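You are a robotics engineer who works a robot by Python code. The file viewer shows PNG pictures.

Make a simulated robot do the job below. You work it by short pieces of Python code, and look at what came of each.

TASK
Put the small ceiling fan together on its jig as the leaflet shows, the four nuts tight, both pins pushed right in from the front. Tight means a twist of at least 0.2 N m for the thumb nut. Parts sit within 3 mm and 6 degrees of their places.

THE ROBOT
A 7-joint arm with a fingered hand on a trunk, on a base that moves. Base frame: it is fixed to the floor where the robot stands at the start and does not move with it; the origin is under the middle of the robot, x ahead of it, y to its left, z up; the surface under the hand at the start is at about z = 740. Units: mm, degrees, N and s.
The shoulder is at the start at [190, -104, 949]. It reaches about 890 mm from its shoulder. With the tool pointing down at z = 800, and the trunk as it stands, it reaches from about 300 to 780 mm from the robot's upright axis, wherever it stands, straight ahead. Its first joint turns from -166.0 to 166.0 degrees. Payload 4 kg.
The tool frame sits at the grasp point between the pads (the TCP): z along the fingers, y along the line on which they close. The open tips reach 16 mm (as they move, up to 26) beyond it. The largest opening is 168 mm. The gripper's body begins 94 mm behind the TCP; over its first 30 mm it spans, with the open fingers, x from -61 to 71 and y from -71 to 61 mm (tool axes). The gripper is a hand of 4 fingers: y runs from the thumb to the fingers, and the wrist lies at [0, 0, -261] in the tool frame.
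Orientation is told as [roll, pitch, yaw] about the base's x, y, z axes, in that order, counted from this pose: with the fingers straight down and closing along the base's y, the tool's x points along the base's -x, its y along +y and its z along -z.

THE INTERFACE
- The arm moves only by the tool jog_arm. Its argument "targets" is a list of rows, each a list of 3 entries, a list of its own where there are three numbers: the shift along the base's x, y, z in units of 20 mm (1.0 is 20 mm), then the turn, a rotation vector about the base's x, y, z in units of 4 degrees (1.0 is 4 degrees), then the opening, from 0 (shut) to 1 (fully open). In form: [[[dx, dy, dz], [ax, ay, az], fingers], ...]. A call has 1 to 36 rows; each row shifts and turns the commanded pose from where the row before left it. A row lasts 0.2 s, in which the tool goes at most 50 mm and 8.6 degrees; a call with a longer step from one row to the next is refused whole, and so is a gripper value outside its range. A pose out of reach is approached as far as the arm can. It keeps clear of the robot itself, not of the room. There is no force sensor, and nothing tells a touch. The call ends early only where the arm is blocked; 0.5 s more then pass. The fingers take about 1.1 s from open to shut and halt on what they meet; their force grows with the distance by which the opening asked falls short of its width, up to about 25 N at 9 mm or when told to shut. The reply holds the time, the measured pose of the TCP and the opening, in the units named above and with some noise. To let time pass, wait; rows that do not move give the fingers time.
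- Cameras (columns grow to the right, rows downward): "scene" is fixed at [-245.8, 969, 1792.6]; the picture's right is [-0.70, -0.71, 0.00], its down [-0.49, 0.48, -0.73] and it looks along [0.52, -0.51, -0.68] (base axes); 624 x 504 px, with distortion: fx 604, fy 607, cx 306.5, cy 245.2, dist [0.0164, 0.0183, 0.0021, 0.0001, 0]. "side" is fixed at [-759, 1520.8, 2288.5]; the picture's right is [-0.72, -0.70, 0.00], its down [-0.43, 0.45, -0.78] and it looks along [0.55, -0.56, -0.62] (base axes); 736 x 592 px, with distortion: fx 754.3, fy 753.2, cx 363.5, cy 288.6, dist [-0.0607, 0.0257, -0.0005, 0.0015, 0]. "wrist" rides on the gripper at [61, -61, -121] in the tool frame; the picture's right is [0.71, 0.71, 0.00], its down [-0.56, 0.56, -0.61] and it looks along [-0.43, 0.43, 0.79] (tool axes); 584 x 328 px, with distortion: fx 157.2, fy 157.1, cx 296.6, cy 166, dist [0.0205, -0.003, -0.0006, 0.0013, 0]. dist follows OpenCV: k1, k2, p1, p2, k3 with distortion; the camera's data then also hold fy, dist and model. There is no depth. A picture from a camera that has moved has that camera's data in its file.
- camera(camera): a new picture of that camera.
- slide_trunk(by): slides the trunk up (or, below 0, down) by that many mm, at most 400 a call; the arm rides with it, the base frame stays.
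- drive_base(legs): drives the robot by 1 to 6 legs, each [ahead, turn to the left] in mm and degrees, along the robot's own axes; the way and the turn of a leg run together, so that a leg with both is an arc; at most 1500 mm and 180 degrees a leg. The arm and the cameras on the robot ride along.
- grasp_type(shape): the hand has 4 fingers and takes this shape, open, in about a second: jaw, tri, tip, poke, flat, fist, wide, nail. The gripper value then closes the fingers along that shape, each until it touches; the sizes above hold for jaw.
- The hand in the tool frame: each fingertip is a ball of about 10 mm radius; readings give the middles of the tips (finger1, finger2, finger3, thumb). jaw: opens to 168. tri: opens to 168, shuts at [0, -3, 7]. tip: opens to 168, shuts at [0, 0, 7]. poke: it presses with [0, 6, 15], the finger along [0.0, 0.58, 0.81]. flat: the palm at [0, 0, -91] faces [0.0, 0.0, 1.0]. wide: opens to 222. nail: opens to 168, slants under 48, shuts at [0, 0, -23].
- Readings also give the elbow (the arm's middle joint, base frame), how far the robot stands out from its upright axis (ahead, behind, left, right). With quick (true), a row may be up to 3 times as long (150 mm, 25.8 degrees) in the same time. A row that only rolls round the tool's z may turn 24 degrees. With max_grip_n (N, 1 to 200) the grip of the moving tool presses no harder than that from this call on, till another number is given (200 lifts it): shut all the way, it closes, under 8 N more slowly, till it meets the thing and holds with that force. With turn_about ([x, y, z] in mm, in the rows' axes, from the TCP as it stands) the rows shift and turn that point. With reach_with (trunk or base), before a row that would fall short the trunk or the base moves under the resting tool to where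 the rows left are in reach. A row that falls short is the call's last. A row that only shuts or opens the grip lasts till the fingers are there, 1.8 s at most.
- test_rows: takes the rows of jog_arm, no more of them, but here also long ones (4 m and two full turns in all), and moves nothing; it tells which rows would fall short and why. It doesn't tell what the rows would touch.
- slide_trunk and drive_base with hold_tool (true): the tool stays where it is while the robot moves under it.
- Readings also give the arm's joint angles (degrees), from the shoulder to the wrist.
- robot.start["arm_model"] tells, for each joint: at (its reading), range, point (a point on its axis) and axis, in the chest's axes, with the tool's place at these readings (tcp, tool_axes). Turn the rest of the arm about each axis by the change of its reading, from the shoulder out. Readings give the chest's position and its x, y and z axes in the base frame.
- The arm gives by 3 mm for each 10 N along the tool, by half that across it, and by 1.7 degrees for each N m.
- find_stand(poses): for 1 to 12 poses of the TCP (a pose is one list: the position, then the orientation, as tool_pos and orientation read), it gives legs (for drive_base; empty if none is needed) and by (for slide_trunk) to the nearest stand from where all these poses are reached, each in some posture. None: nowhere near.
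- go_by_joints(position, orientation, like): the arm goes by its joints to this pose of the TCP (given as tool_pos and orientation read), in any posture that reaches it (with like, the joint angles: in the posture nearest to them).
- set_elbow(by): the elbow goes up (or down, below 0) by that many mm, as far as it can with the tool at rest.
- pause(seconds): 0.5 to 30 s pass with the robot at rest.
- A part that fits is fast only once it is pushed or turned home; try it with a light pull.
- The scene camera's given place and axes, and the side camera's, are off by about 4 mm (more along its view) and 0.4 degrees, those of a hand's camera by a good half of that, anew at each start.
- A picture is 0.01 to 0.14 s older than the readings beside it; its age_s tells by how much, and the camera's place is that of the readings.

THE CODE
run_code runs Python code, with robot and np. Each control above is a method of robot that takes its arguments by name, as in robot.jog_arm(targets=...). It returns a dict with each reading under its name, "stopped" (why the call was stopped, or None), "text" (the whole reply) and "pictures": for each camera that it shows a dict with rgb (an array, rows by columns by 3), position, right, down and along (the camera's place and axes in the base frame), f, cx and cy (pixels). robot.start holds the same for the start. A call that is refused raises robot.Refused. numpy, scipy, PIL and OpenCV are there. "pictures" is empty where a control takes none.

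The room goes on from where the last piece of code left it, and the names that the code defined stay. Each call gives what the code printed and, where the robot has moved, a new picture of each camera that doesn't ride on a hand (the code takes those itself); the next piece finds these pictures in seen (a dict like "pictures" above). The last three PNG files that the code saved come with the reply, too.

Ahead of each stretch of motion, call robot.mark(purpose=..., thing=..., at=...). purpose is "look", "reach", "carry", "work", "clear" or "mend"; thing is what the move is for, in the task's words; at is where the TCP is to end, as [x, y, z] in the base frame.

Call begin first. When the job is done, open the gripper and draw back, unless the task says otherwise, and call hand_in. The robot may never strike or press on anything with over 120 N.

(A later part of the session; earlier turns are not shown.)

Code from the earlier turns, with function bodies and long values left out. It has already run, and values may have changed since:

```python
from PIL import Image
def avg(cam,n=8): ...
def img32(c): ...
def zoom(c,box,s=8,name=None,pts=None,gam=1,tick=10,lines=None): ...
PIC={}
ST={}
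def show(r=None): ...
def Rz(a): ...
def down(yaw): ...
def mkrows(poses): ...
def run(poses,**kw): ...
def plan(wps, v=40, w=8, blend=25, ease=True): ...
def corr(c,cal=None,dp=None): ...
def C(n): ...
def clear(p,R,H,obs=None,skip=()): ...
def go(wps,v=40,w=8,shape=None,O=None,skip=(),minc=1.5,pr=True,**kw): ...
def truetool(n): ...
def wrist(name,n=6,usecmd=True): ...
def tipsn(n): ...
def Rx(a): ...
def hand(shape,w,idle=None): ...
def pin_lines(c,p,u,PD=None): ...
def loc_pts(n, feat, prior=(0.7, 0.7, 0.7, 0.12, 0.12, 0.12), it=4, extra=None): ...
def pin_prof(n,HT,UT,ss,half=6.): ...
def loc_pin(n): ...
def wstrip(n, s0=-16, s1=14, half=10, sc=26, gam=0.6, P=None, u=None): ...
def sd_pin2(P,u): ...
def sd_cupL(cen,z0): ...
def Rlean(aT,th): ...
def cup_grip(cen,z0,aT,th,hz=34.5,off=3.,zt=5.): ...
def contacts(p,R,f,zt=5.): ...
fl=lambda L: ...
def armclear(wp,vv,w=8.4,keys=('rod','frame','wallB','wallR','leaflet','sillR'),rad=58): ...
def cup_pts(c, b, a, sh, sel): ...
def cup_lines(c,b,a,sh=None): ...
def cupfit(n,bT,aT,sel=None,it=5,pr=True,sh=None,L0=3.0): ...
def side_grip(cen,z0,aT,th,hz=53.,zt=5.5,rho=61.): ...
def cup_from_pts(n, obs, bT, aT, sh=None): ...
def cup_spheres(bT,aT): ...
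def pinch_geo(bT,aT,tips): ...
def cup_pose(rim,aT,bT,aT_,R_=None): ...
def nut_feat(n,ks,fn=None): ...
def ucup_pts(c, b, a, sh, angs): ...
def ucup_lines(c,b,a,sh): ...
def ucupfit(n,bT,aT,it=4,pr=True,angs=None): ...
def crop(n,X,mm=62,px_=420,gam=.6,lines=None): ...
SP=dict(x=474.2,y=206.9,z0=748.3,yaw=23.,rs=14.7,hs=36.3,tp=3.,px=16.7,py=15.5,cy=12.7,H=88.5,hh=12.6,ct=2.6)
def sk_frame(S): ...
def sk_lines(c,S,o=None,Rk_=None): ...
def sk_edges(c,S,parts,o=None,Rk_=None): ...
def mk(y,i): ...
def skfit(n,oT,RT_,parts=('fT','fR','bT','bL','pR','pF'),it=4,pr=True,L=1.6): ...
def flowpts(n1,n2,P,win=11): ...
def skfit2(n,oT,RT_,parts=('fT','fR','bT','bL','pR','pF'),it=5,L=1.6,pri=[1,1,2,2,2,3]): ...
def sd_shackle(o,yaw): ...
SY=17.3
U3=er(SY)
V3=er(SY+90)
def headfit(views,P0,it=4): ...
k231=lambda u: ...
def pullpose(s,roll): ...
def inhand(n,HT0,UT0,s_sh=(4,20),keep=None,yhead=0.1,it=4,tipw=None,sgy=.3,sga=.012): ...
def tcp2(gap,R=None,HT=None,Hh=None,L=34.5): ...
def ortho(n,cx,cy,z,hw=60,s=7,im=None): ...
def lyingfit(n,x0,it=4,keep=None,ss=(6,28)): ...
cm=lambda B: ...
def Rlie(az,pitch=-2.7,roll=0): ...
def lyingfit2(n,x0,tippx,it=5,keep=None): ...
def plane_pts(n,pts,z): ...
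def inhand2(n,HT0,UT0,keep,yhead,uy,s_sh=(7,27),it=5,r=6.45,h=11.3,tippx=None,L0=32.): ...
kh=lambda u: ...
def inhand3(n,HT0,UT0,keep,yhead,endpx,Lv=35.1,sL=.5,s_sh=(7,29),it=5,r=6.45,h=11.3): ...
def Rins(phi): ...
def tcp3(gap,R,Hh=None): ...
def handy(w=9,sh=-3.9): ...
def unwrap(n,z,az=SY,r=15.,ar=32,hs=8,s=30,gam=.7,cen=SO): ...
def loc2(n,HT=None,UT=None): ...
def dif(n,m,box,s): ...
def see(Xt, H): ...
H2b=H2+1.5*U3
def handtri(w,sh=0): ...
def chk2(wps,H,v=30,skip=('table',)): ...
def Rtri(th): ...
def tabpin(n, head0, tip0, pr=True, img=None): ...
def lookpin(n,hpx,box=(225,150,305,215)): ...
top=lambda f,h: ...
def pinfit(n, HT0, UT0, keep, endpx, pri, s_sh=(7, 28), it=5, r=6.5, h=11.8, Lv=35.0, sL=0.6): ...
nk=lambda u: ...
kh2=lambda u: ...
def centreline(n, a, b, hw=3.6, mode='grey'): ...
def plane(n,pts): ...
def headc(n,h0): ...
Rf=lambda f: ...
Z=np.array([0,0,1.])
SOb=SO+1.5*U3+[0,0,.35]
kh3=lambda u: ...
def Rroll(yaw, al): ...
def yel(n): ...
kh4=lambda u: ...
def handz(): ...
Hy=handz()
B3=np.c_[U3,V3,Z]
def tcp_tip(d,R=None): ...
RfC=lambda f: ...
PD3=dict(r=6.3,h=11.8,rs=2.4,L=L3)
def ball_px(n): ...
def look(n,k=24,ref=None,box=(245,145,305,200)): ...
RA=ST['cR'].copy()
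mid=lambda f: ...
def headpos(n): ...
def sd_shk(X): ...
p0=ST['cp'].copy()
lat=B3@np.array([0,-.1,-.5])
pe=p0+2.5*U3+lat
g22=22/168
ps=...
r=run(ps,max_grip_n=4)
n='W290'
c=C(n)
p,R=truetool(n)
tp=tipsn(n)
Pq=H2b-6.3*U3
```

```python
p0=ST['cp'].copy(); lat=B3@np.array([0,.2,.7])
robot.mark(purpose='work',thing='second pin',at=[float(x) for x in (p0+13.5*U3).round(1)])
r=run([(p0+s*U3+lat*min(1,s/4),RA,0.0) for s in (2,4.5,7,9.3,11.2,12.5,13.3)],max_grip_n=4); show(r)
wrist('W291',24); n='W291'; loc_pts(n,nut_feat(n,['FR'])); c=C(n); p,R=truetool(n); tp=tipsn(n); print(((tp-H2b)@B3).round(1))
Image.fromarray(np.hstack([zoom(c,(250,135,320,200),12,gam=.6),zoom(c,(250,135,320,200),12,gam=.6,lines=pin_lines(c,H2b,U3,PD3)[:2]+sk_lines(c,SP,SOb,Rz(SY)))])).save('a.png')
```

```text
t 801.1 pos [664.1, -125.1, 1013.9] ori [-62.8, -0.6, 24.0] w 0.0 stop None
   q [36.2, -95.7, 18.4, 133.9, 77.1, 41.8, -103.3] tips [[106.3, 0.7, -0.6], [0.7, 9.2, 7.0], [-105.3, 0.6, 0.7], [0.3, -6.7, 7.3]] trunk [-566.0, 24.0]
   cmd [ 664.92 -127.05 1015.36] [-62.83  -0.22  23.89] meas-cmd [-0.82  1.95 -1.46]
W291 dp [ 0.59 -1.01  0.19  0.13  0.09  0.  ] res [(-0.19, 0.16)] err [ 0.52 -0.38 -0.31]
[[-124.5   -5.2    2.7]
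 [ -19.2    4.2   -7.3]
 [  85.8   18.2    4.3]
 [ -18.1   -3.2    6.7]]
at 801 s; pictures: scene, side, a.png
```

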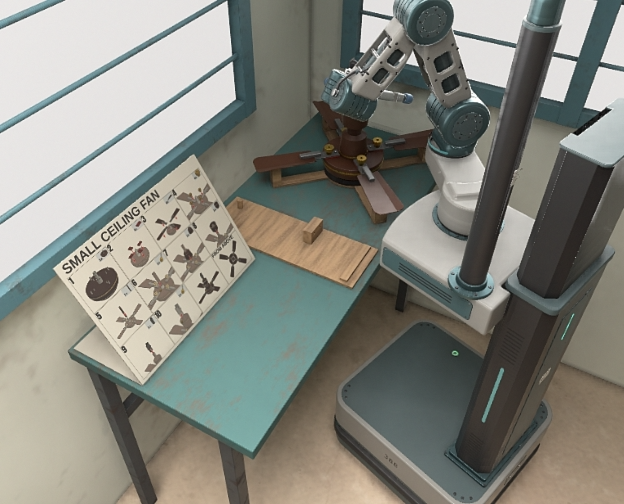

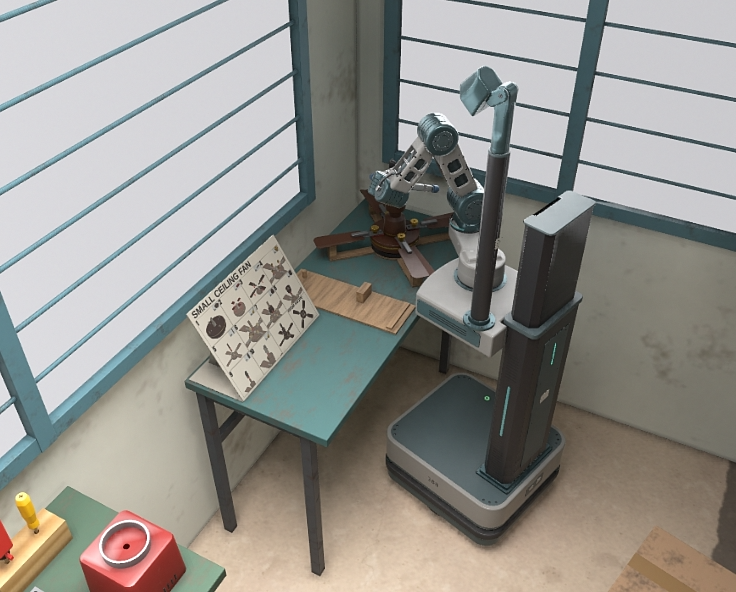

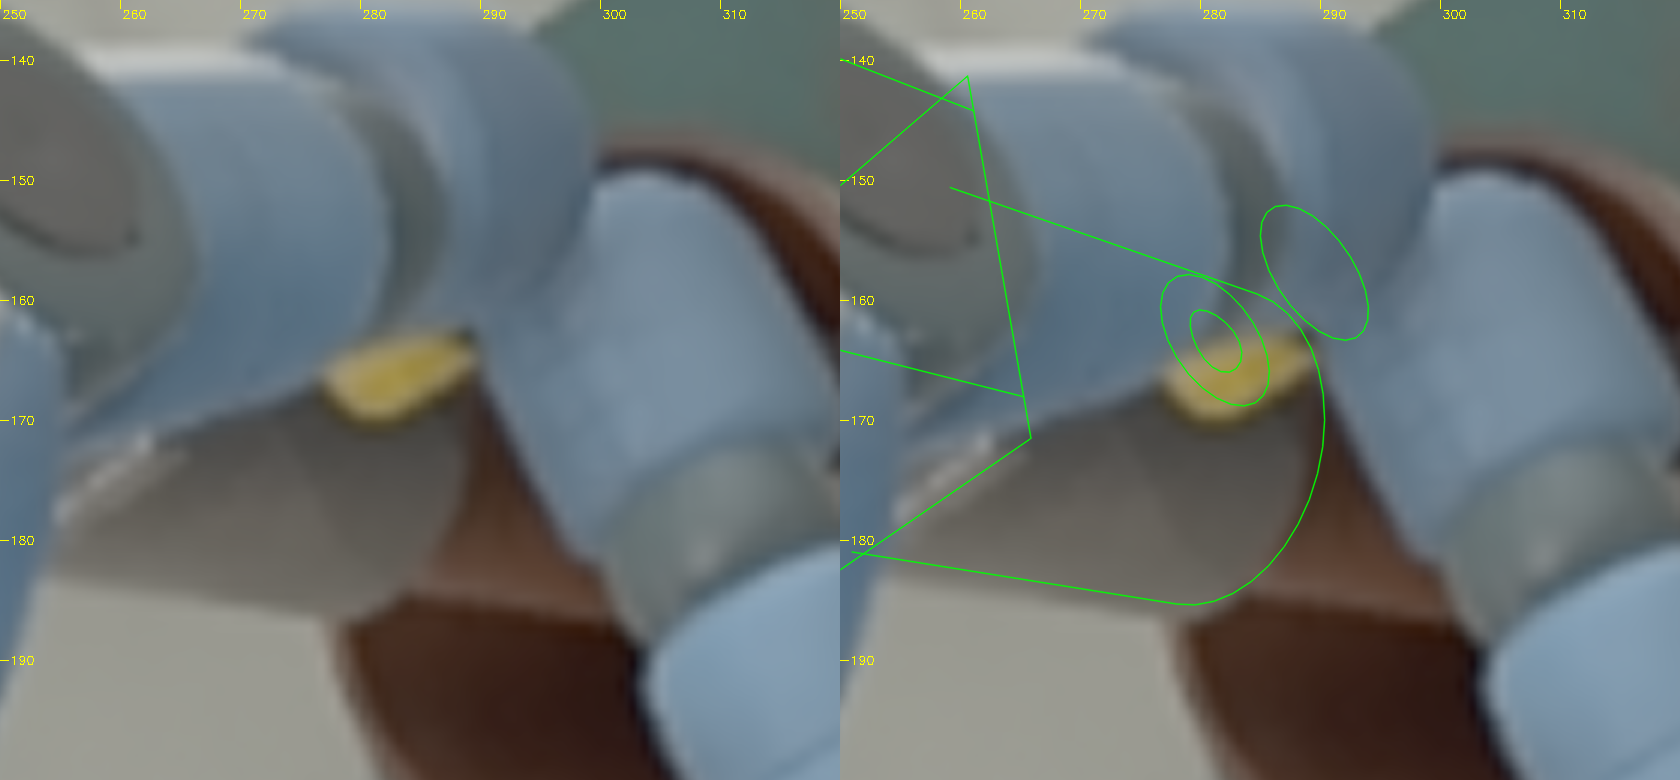

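```python
p0=ST['cp'].copy(); robot.mark(purpose='clear',thing='second pin',at=[float(x) for x in (p0-14*U3+8*V3).round(1)])
r=run([(p0-s*U3+v*V3,RA,g/168) for s,v,g in ((1.2,0,0),(3,0,0),(5.5,.5,0),(9,3,20),(12.5,6,40),(14,8,50))],max_grip_n=4); show(r)
wrist('W292',30); n='W292'; loc_pts(n,nut_feat(n,['FR'])); c=C(n); p,R=truetool(n); tp=tipsn(n); print(((tp-H2b)@B3).round(1))
Image.fromarray(np.hstack([zoom(c,(230,130,310,205),11,gam=.6),zoom(c,(230,130,310,205),11,gam=.6,lines=pin_lines(c,H2b,U3,PD3)[:2]+sk_lines(c,SP,SOb,Rz(SY)))])).save('a.png')
Image.fromarray(np.clip(img32(C(n)),0,255).astype(np.uint8)).resize((1168,656),Image.BICUBIC).save('b.png')
```

```text
t 802.9 pos [649.6, -123.1, 1014.9] ori [-62.8, -0.7, 24.0] w 50.2 stop None
   q [36.1, -99.2, 16.7, 136.6, 77.1, 44.6, -100.9] tips [[124.1, -0.1, -13.0], [-0.5, 34.2, 7.1], [-124.6, 0.0, -11.7], [0.0, -35.6, 7.1]] trunk [-566.0, 24.0]
   cmd [ 649.17 -123.58 1015.36] [-62.83  -0.22  23.89] meas-cmd [ 0.43  0.48 -0.46]
W292 dp [ 0.26 -1.58  0.15  0.15  0.04  0.02] res [(-0.23, 0.18)] err [ 0.19 -1.35  0.13]
[[-158.1   10.4    9.2]
 [ -33.7   22.7  -29.2]
 [  89.    38.3   11.2]
 [ -31.1   -8.9   33. ]]
at 803 s; pictures: scene, side, a.png, b.png
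```

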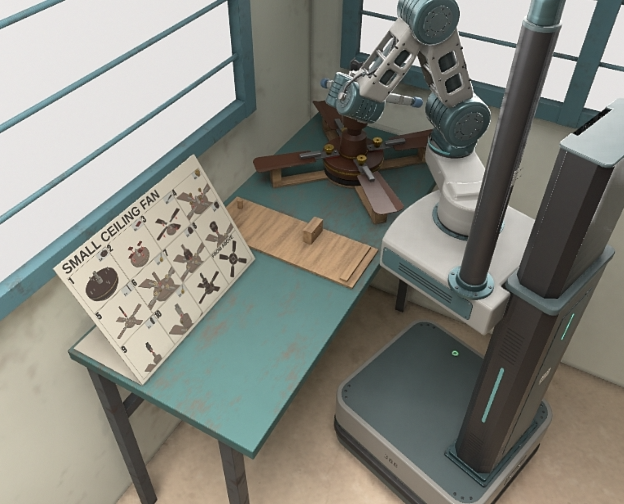

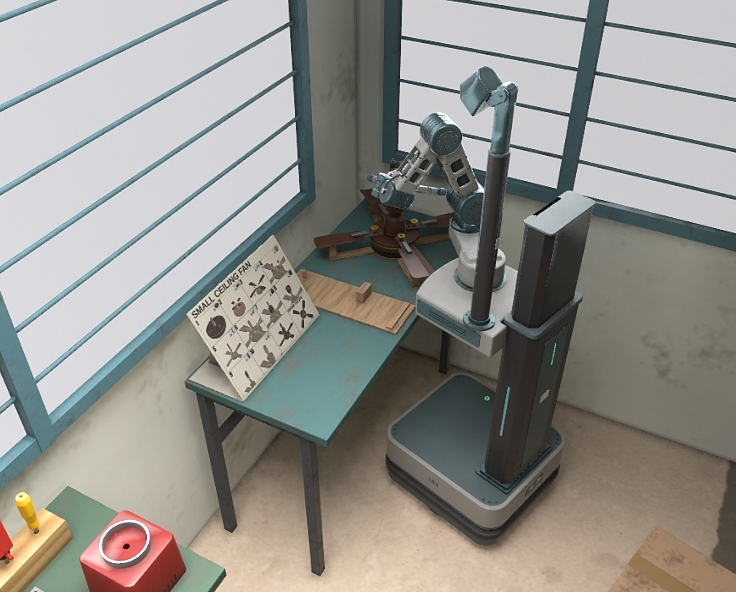

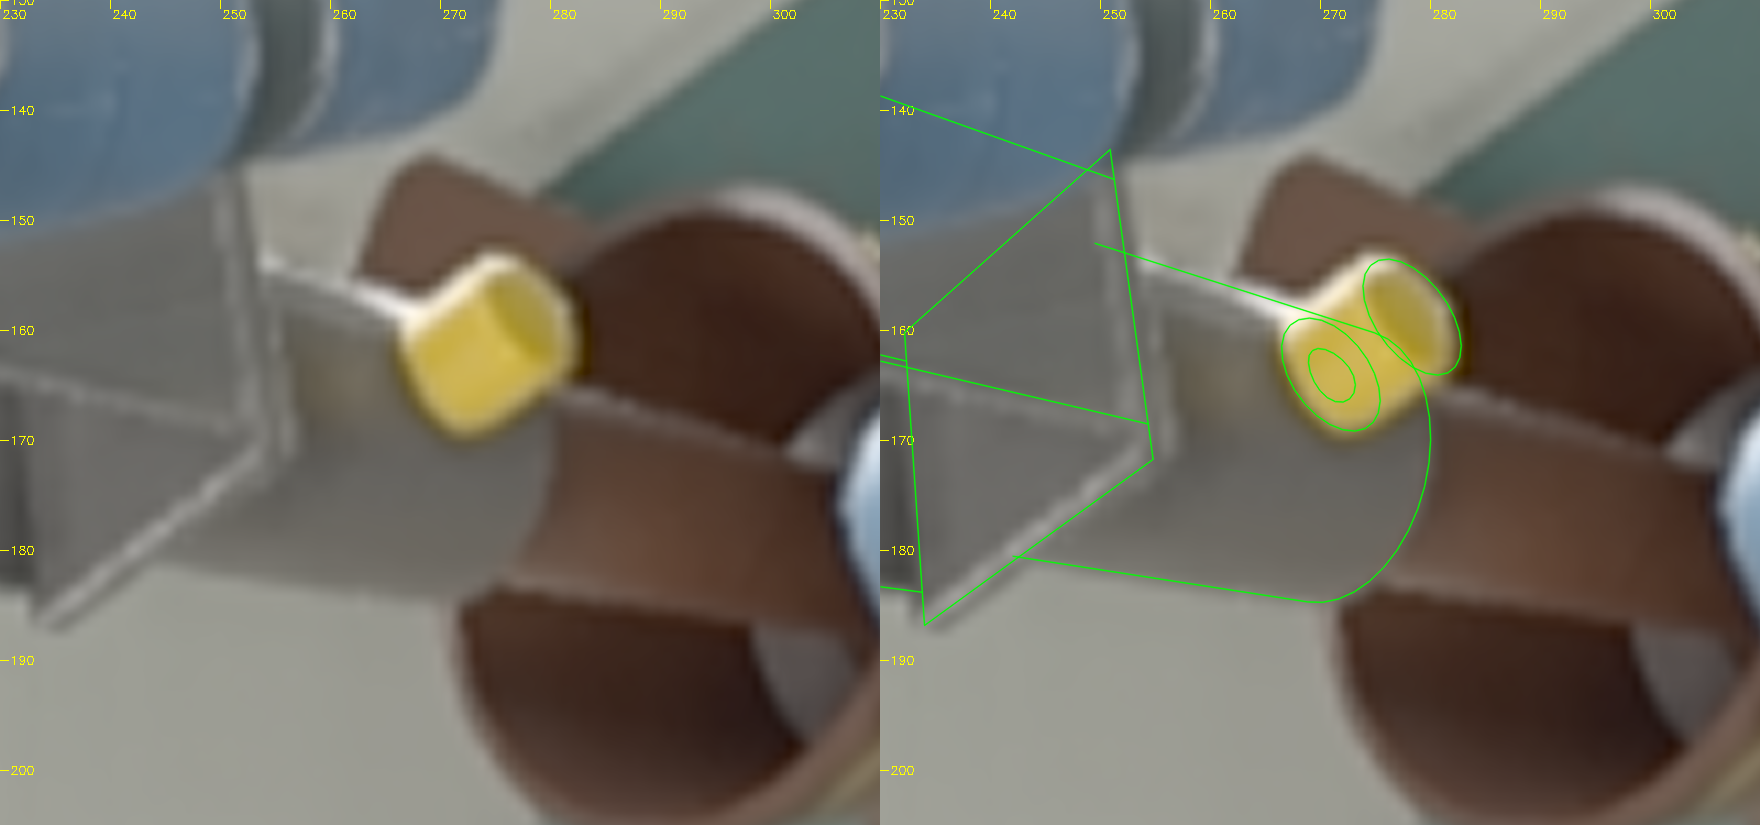

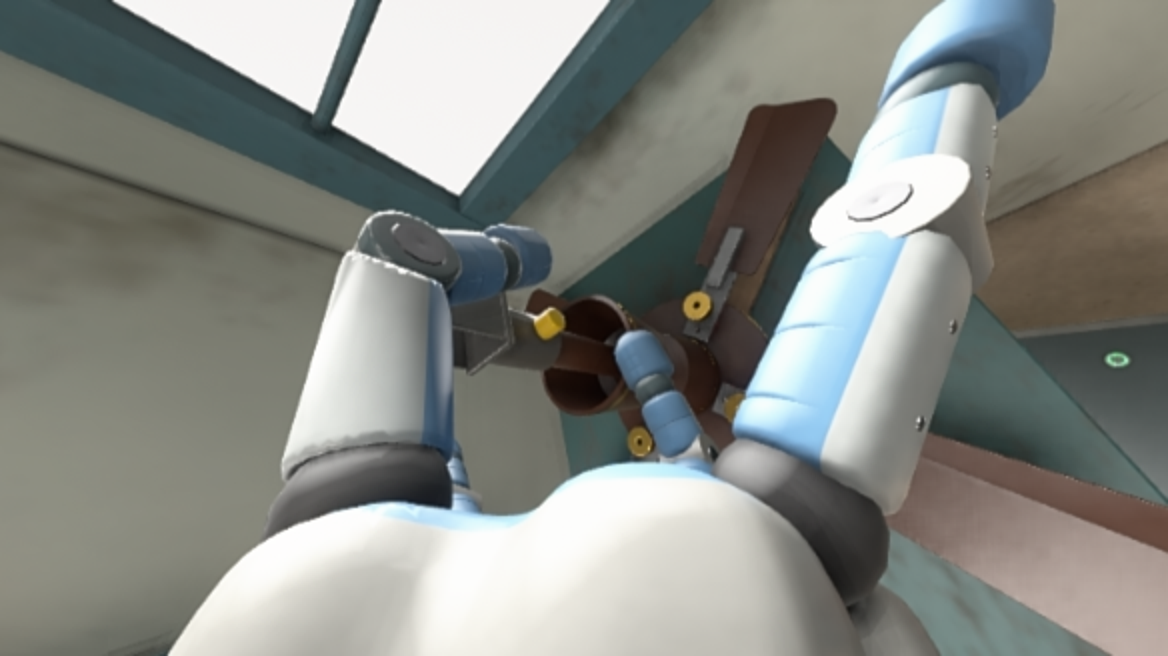

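```python
p0=ST['cp'].copy(); Rf_=Rz(SY)@Rx(-45)@down(0)
wp=[(p0+30*V3-6*U3+4*Z,None,.38),(p0+135*V3-35*U3+45*Z,Rf_,1.0)]
print(chk2(wp,lambda w:hand('tip',w),v=[22,34])); print(armclear(wp,np.array([22,34]),w=7))
robot.mark(purpose='clear',thing='ceiling fan',at=[float(x) for x in wp[-1][0].round(1)])
r=go(wp,v=[22,34],w=7)
wrist('W293',24); PIC['S293']=avg('scene',24); PIC['D293']=avg('side',24)
zoom(C('W293'),(150,0,450,250),5,'a.png',gam=.65,tick=0)
zoom(corr(PIC['S293']),(240,45,460,235),6,'b.png',gam=.75,tick=0)
zoom(corr(PIC['S293']),(45,150,265,390),6,'c.png',gam=1,tick=0);
```

```text
[('cupU', 12.8), ('shackle', 17.2), ('rod', 25.7)]
({'rod': 147.8, 'frame': 273.3, 'wallB': 298.3, 'wallR': 306.9, 'leaflet': 294.3, 'sillR': 293.2}, array([ -42.,   -5.,  -20.,  145.,   79.,   51., -128.]))
Traceback (most recent call last):
  File "code465", line 5, in <module>
    r=go(wp,v=[22,34],w=7)
  File "code17", line 9, in go
    if not t.startswith('every row is in reach'): raise RuntimeError(t)
                                                  ^^^^^^^^^^^^^^^^^^^^^
RuntimeError: would fall short: row 5, 6 (row 5: joint 4, 5 at its end (1 is at the shoulder); short by 31.0 mm and 5.0 degrees; another posture of the arm reaches the last pose; with reach_with the robot looks for a place from which the rows are in reach)
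fingertips at the last pose, as now bent (base frame): [[454.0, -33.0, 1068.0], [569.0, 13.0, 1030.0], [691.0, 40.0, 1068.0], [584.0, -33.0, 1079.0]]
at 803 s; pictures: scene, side
```

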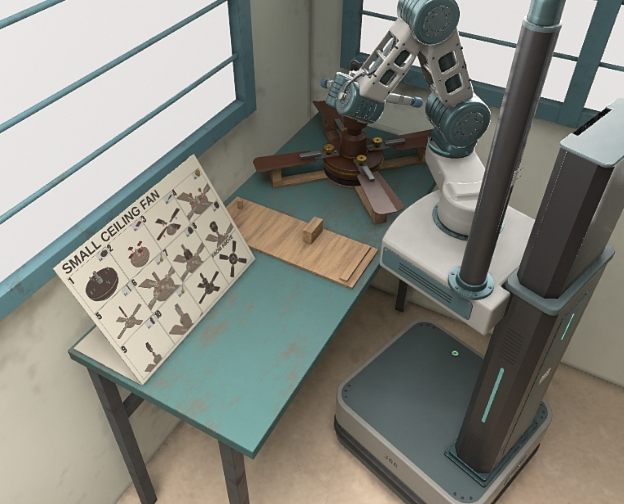

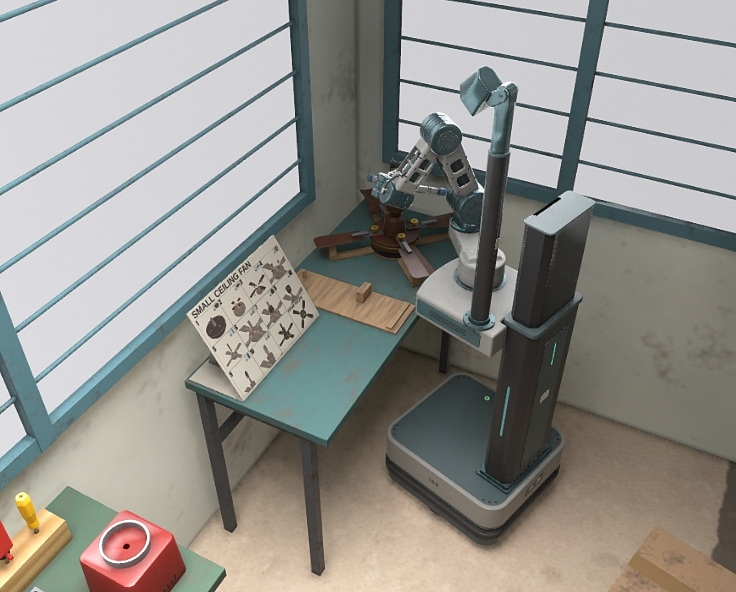

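```python
p0=ST['cp'].copy()
for u,v,z,ro in ((0,140,45,-35),(10,140,45,-25),(15,140,45,-45),(-10,135,50,-20),(25,150,45,-30),(0,150,20,-25)):
    Rf_=Rz(SY)@Rx(ro)@down(0); wp=[(p0+30*V3-3*U3+5*Z,None,.38),(p0+v*V3+u*U3+z*Z,Rf_,1.0)]
    print(u,v,z,ro,robot.test_rows(targets=mkrows(plan(wp,[22,34],7)))['text'][:70].split('\n')[0],chk2(wp,lambda w:hand('tip',w),v=[22,34])[:3],armclear(wp,np.array([22,34]),w=7,keys=('rod','shackle','frame')))
```

```text
0 140 45 -35 every row is in reach [('cupU', 12.8), ('shackle', 17.0), ('rod', 25.5)] ({'rod': 147.1, 'shackle': 130.2, 'frame': 252.2}, array([ -14.,  -44.,  -15.,  133.,   82.,   64., -125.]))
10 140 45 -25 every row is in reach [('cupU', 12.8), ('shackle', 17.0), ('rod', 25.5)] ({'rod': 147.8, 'shackle': 130.9, 'frame': 241.9}, array([  28.,  -89.,    1.,  110.,   78.,   72., -122.]))
15 140 45 -45 every row is in reach [('cupU', 12.8), ('shackle', 17.0), ('rod', 25.5)] ({'rod': 147.7, 'shackle': 130.8, 'frame': 237.5}, array([ -25.,  -30.,   -8.,  135.,   82.,   56., -122.]))
-10 135 50 -20 every row is in reach [('cupU', 12.8), ('shackle', 17.0), ('rod', 25.5)] ({'rod': 147.4, 'shackle': 130.5, 'frame': 261.7}, array([  33.,  -92.,   -4.,  112.,   73.,   74., -119.]))
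25 150 45 -30 every row is in reach [('cupU', 12.8), ('shackle', 17.0), ('rod', 25.5)] ({'rod': 146.8, 'shackle': 129.8, 'frame': 227.2}, array([  12.,  -73.,   -1.,  116.,   82.,   69., -123.]))
0 150 20 -25 every row is in reach [('cupU', 12.8), ('shackle', 17.0), ('rod', 25.5)] ({'rod': 147.8, 'shackle': 130.9, 'frame': 252.0}, array([  32.,  -95.,    2.,  115.,   66.,   71., -107.]))
at 803 s; pictures: scene, side
```

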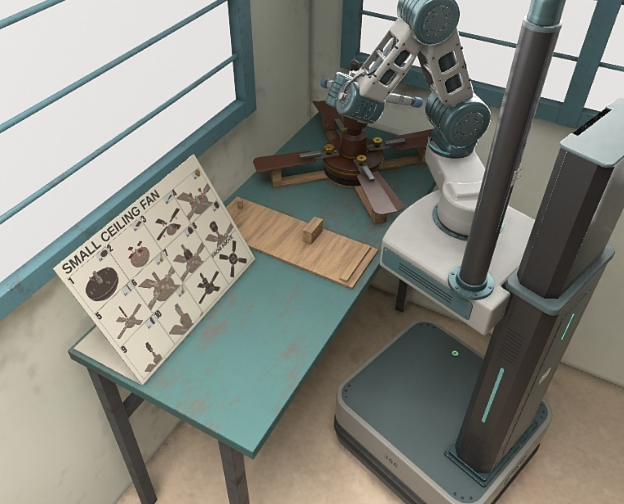

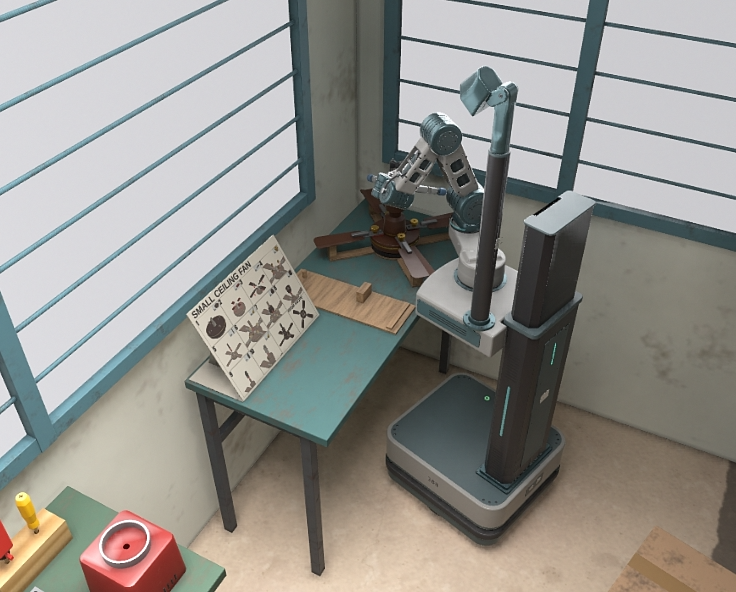

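```python
Rf_=Rz(SY)@Rx(-24)@down(0); wp=[(p0+30*V3-3*U3+5*Z,None,.38),(p0+185*V3+20*Z,Rf_,1.0)]
print(chk2(wp,lambda w:hand('tip',w),v=[22,34])[:3],armclear(wp,np.array([22,34]),w=7))
robot.mark(purpose='clear',thing='ceiling fan',at=[float(x) for x in wp[-1][0].round(1)])
r=go(wp,v=[22,34],w=7)
wrist('W293',24); PIC['S293']=avg('scene',24); PIC['D293']=avg('side',24)
zoom(C('W293'),(100,0,484,250),4,'a.png',gam=.65,tick=0)
zoom(corr(PIC['S293']),(240,45,460,235),6,'b.png',gam=.75,tick=0)
zoom(corr(PIC['S293']),(45,150,265,390),6,'c.png',gam=1,tick=0);
```

```text
[('cupU', 12.8), ('shackle', 17.0), ('rod', 25.5)] ({'rod': 146.7, 'frame': 252.4, 'wallB': 277.4, 'wallR': 306.9, 'leaflet': 292.8, 'sillR': 293.2}, array([  29.,  -96.,    3.,  112.,   67.,   73., -104.]))
t 805.2 pos [593.5, 53.5, 1034.7] ori [-23.9, -0.1, 17.0] w 166.4 stop None
   q [26.3, -93.6, 1.5, 113.6, 67.5, 73.6, -103.8] tips [[124.1, -0.1, -13.0], [0.0, 93.8, 5.8], [-124.6, 0.0, -11.7], [0.4, -93.2, 5.9]] trunk [-566.0, 24.0]
   cmd [ 594.16   53.05 1035.36] [-24.    0.   17.3] meas-cmd [-0.66  0.45 -0.66]
at 805 s; pictures: scene, side, a.png, b.png, c.png
```

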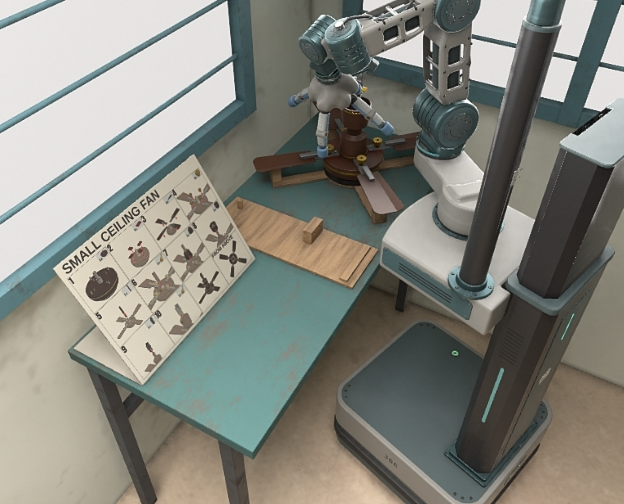

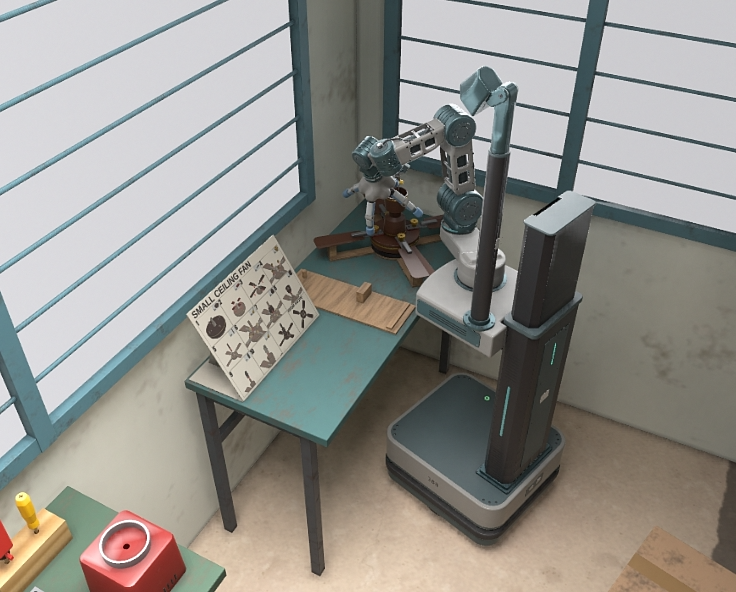

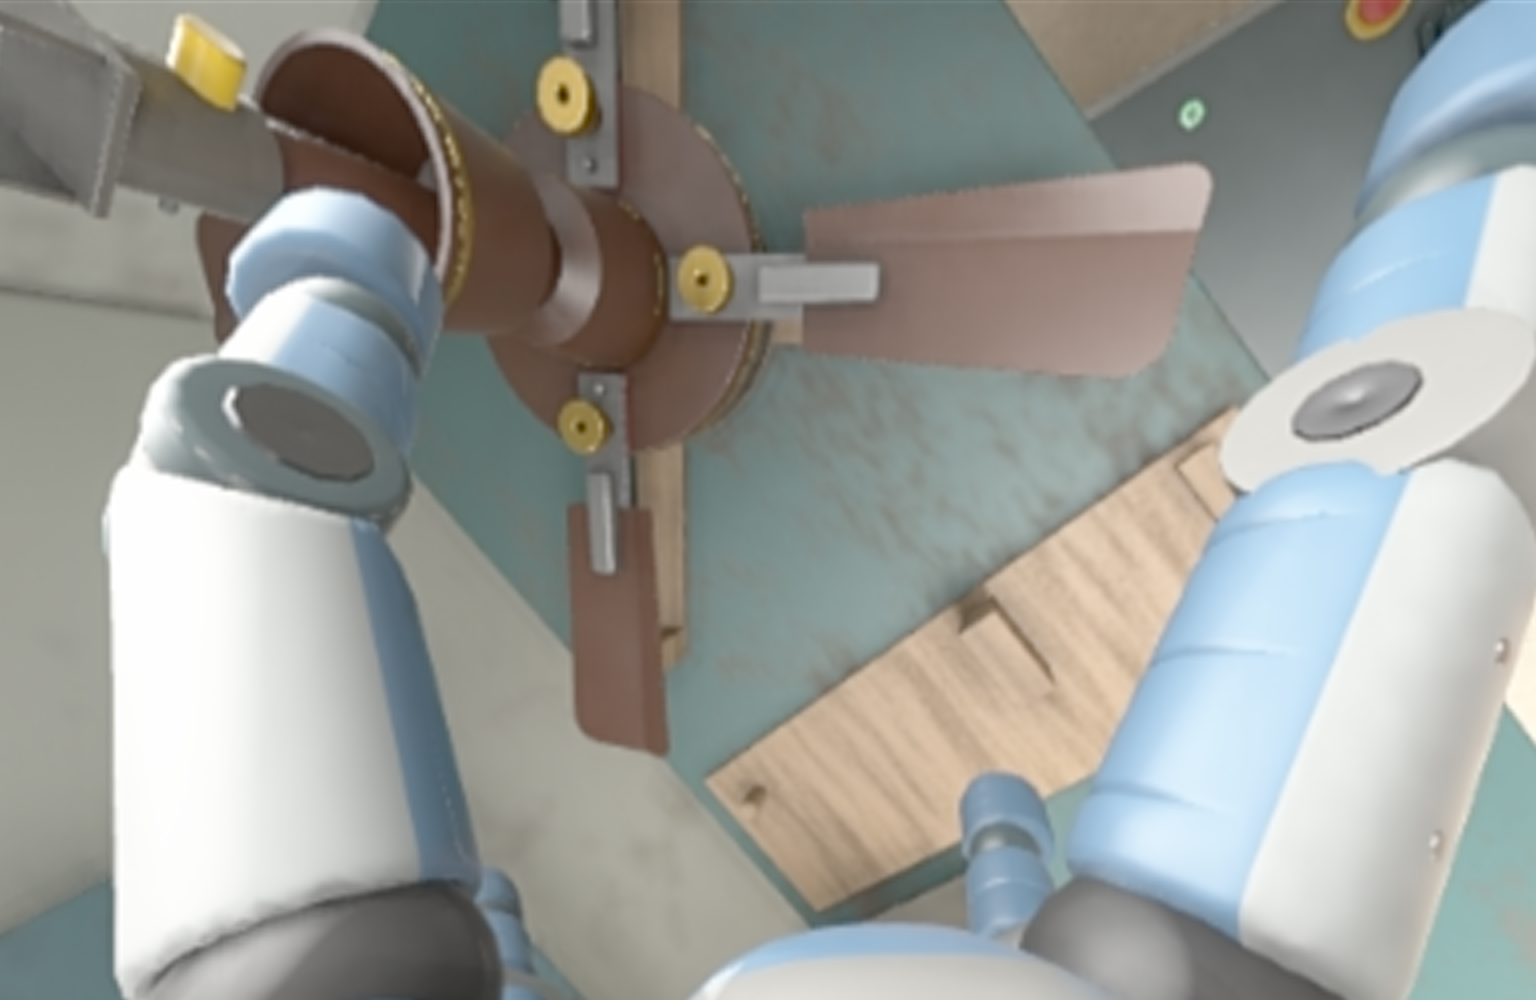

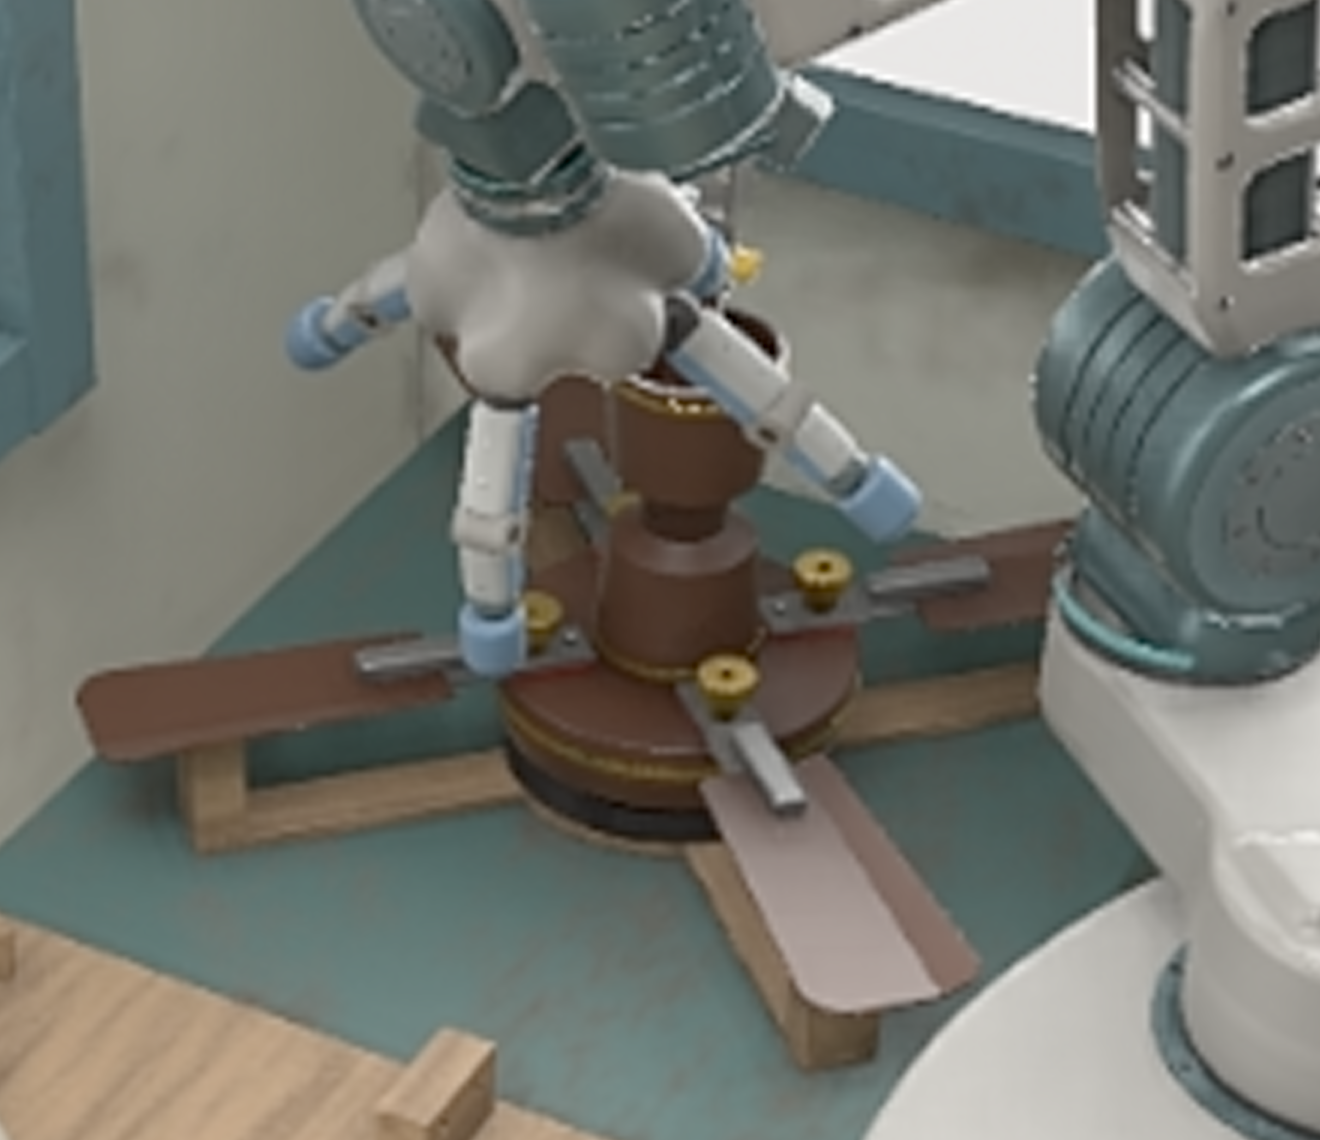

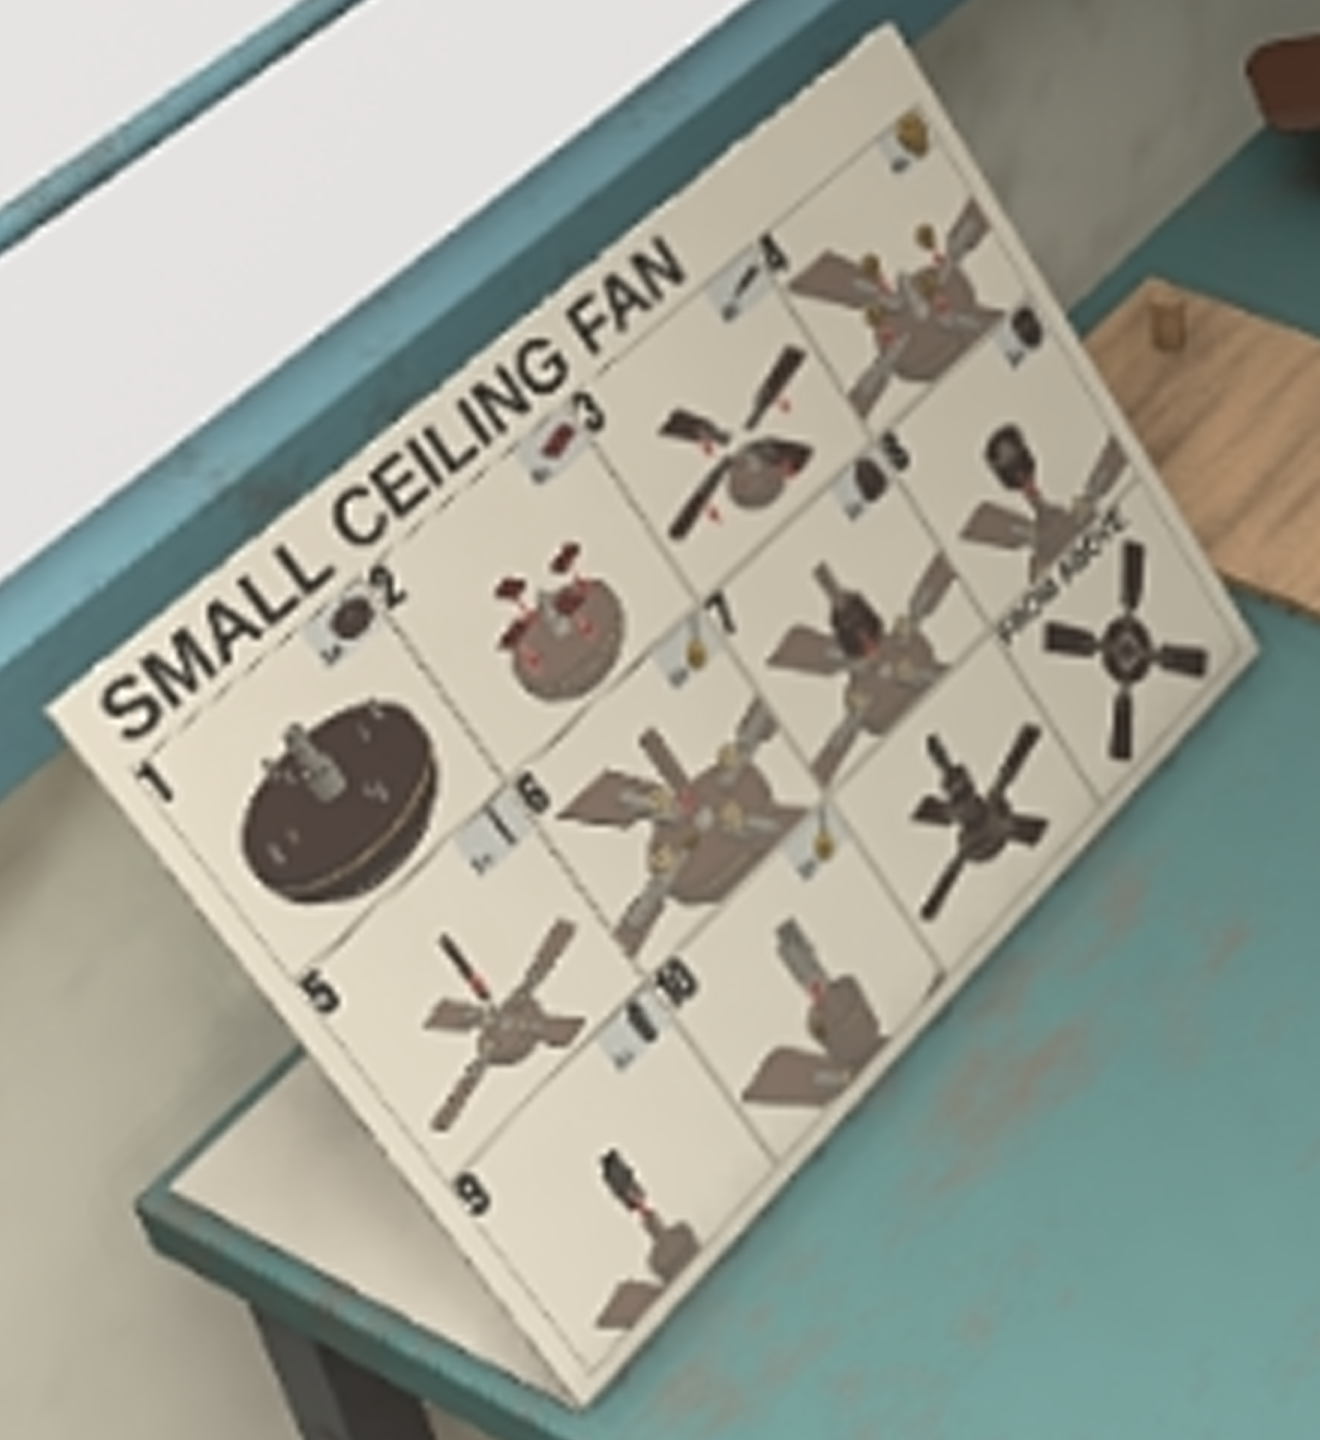

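```python
n='W293'; loc_pts(n,nut_feat(n,['FR','FL','BL'])); c=C(n)
Image.fromarray(np.hstack([zoom(c,(100,0,185,70),10,gam=.7),zoom(c,(100,0,185,70),10,gam=.7,lines=pin_lines(c,H2b,U3,PD3)+sk_lines(c,SP,SOb,Rz(SY)))])).save('a.png')
```

```text
W293 dp [-0.19 -0.33 -0.13  0.12 -0.1  -0.09] res [(-0.12, 0.16), (-0.05, 0.21), (-0.24, 0.2)] err [-0.61 -0.14 -0.64]
at 805 s; pictures: a.png
```

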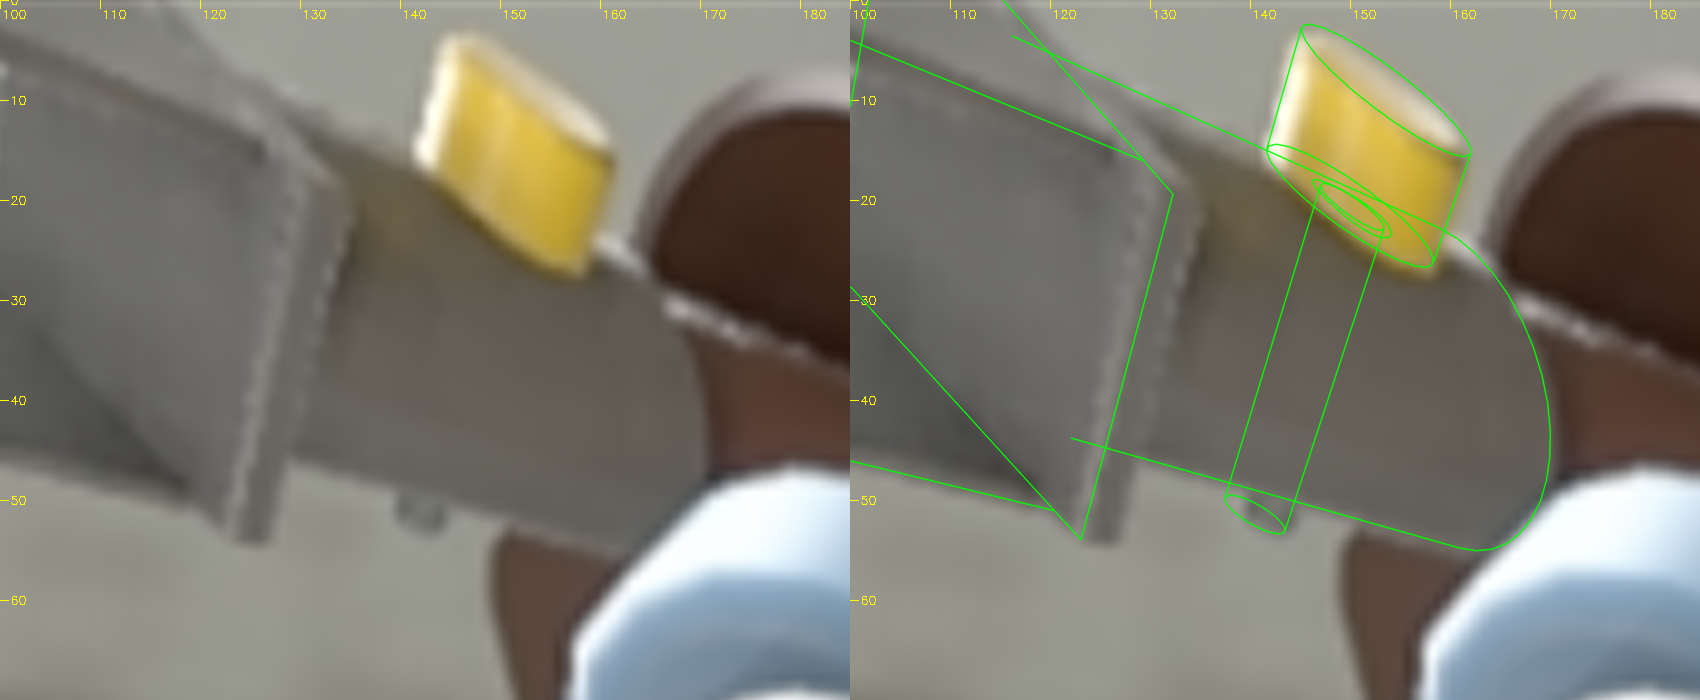

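Request:
hand_in()

```text
Handed in.
```

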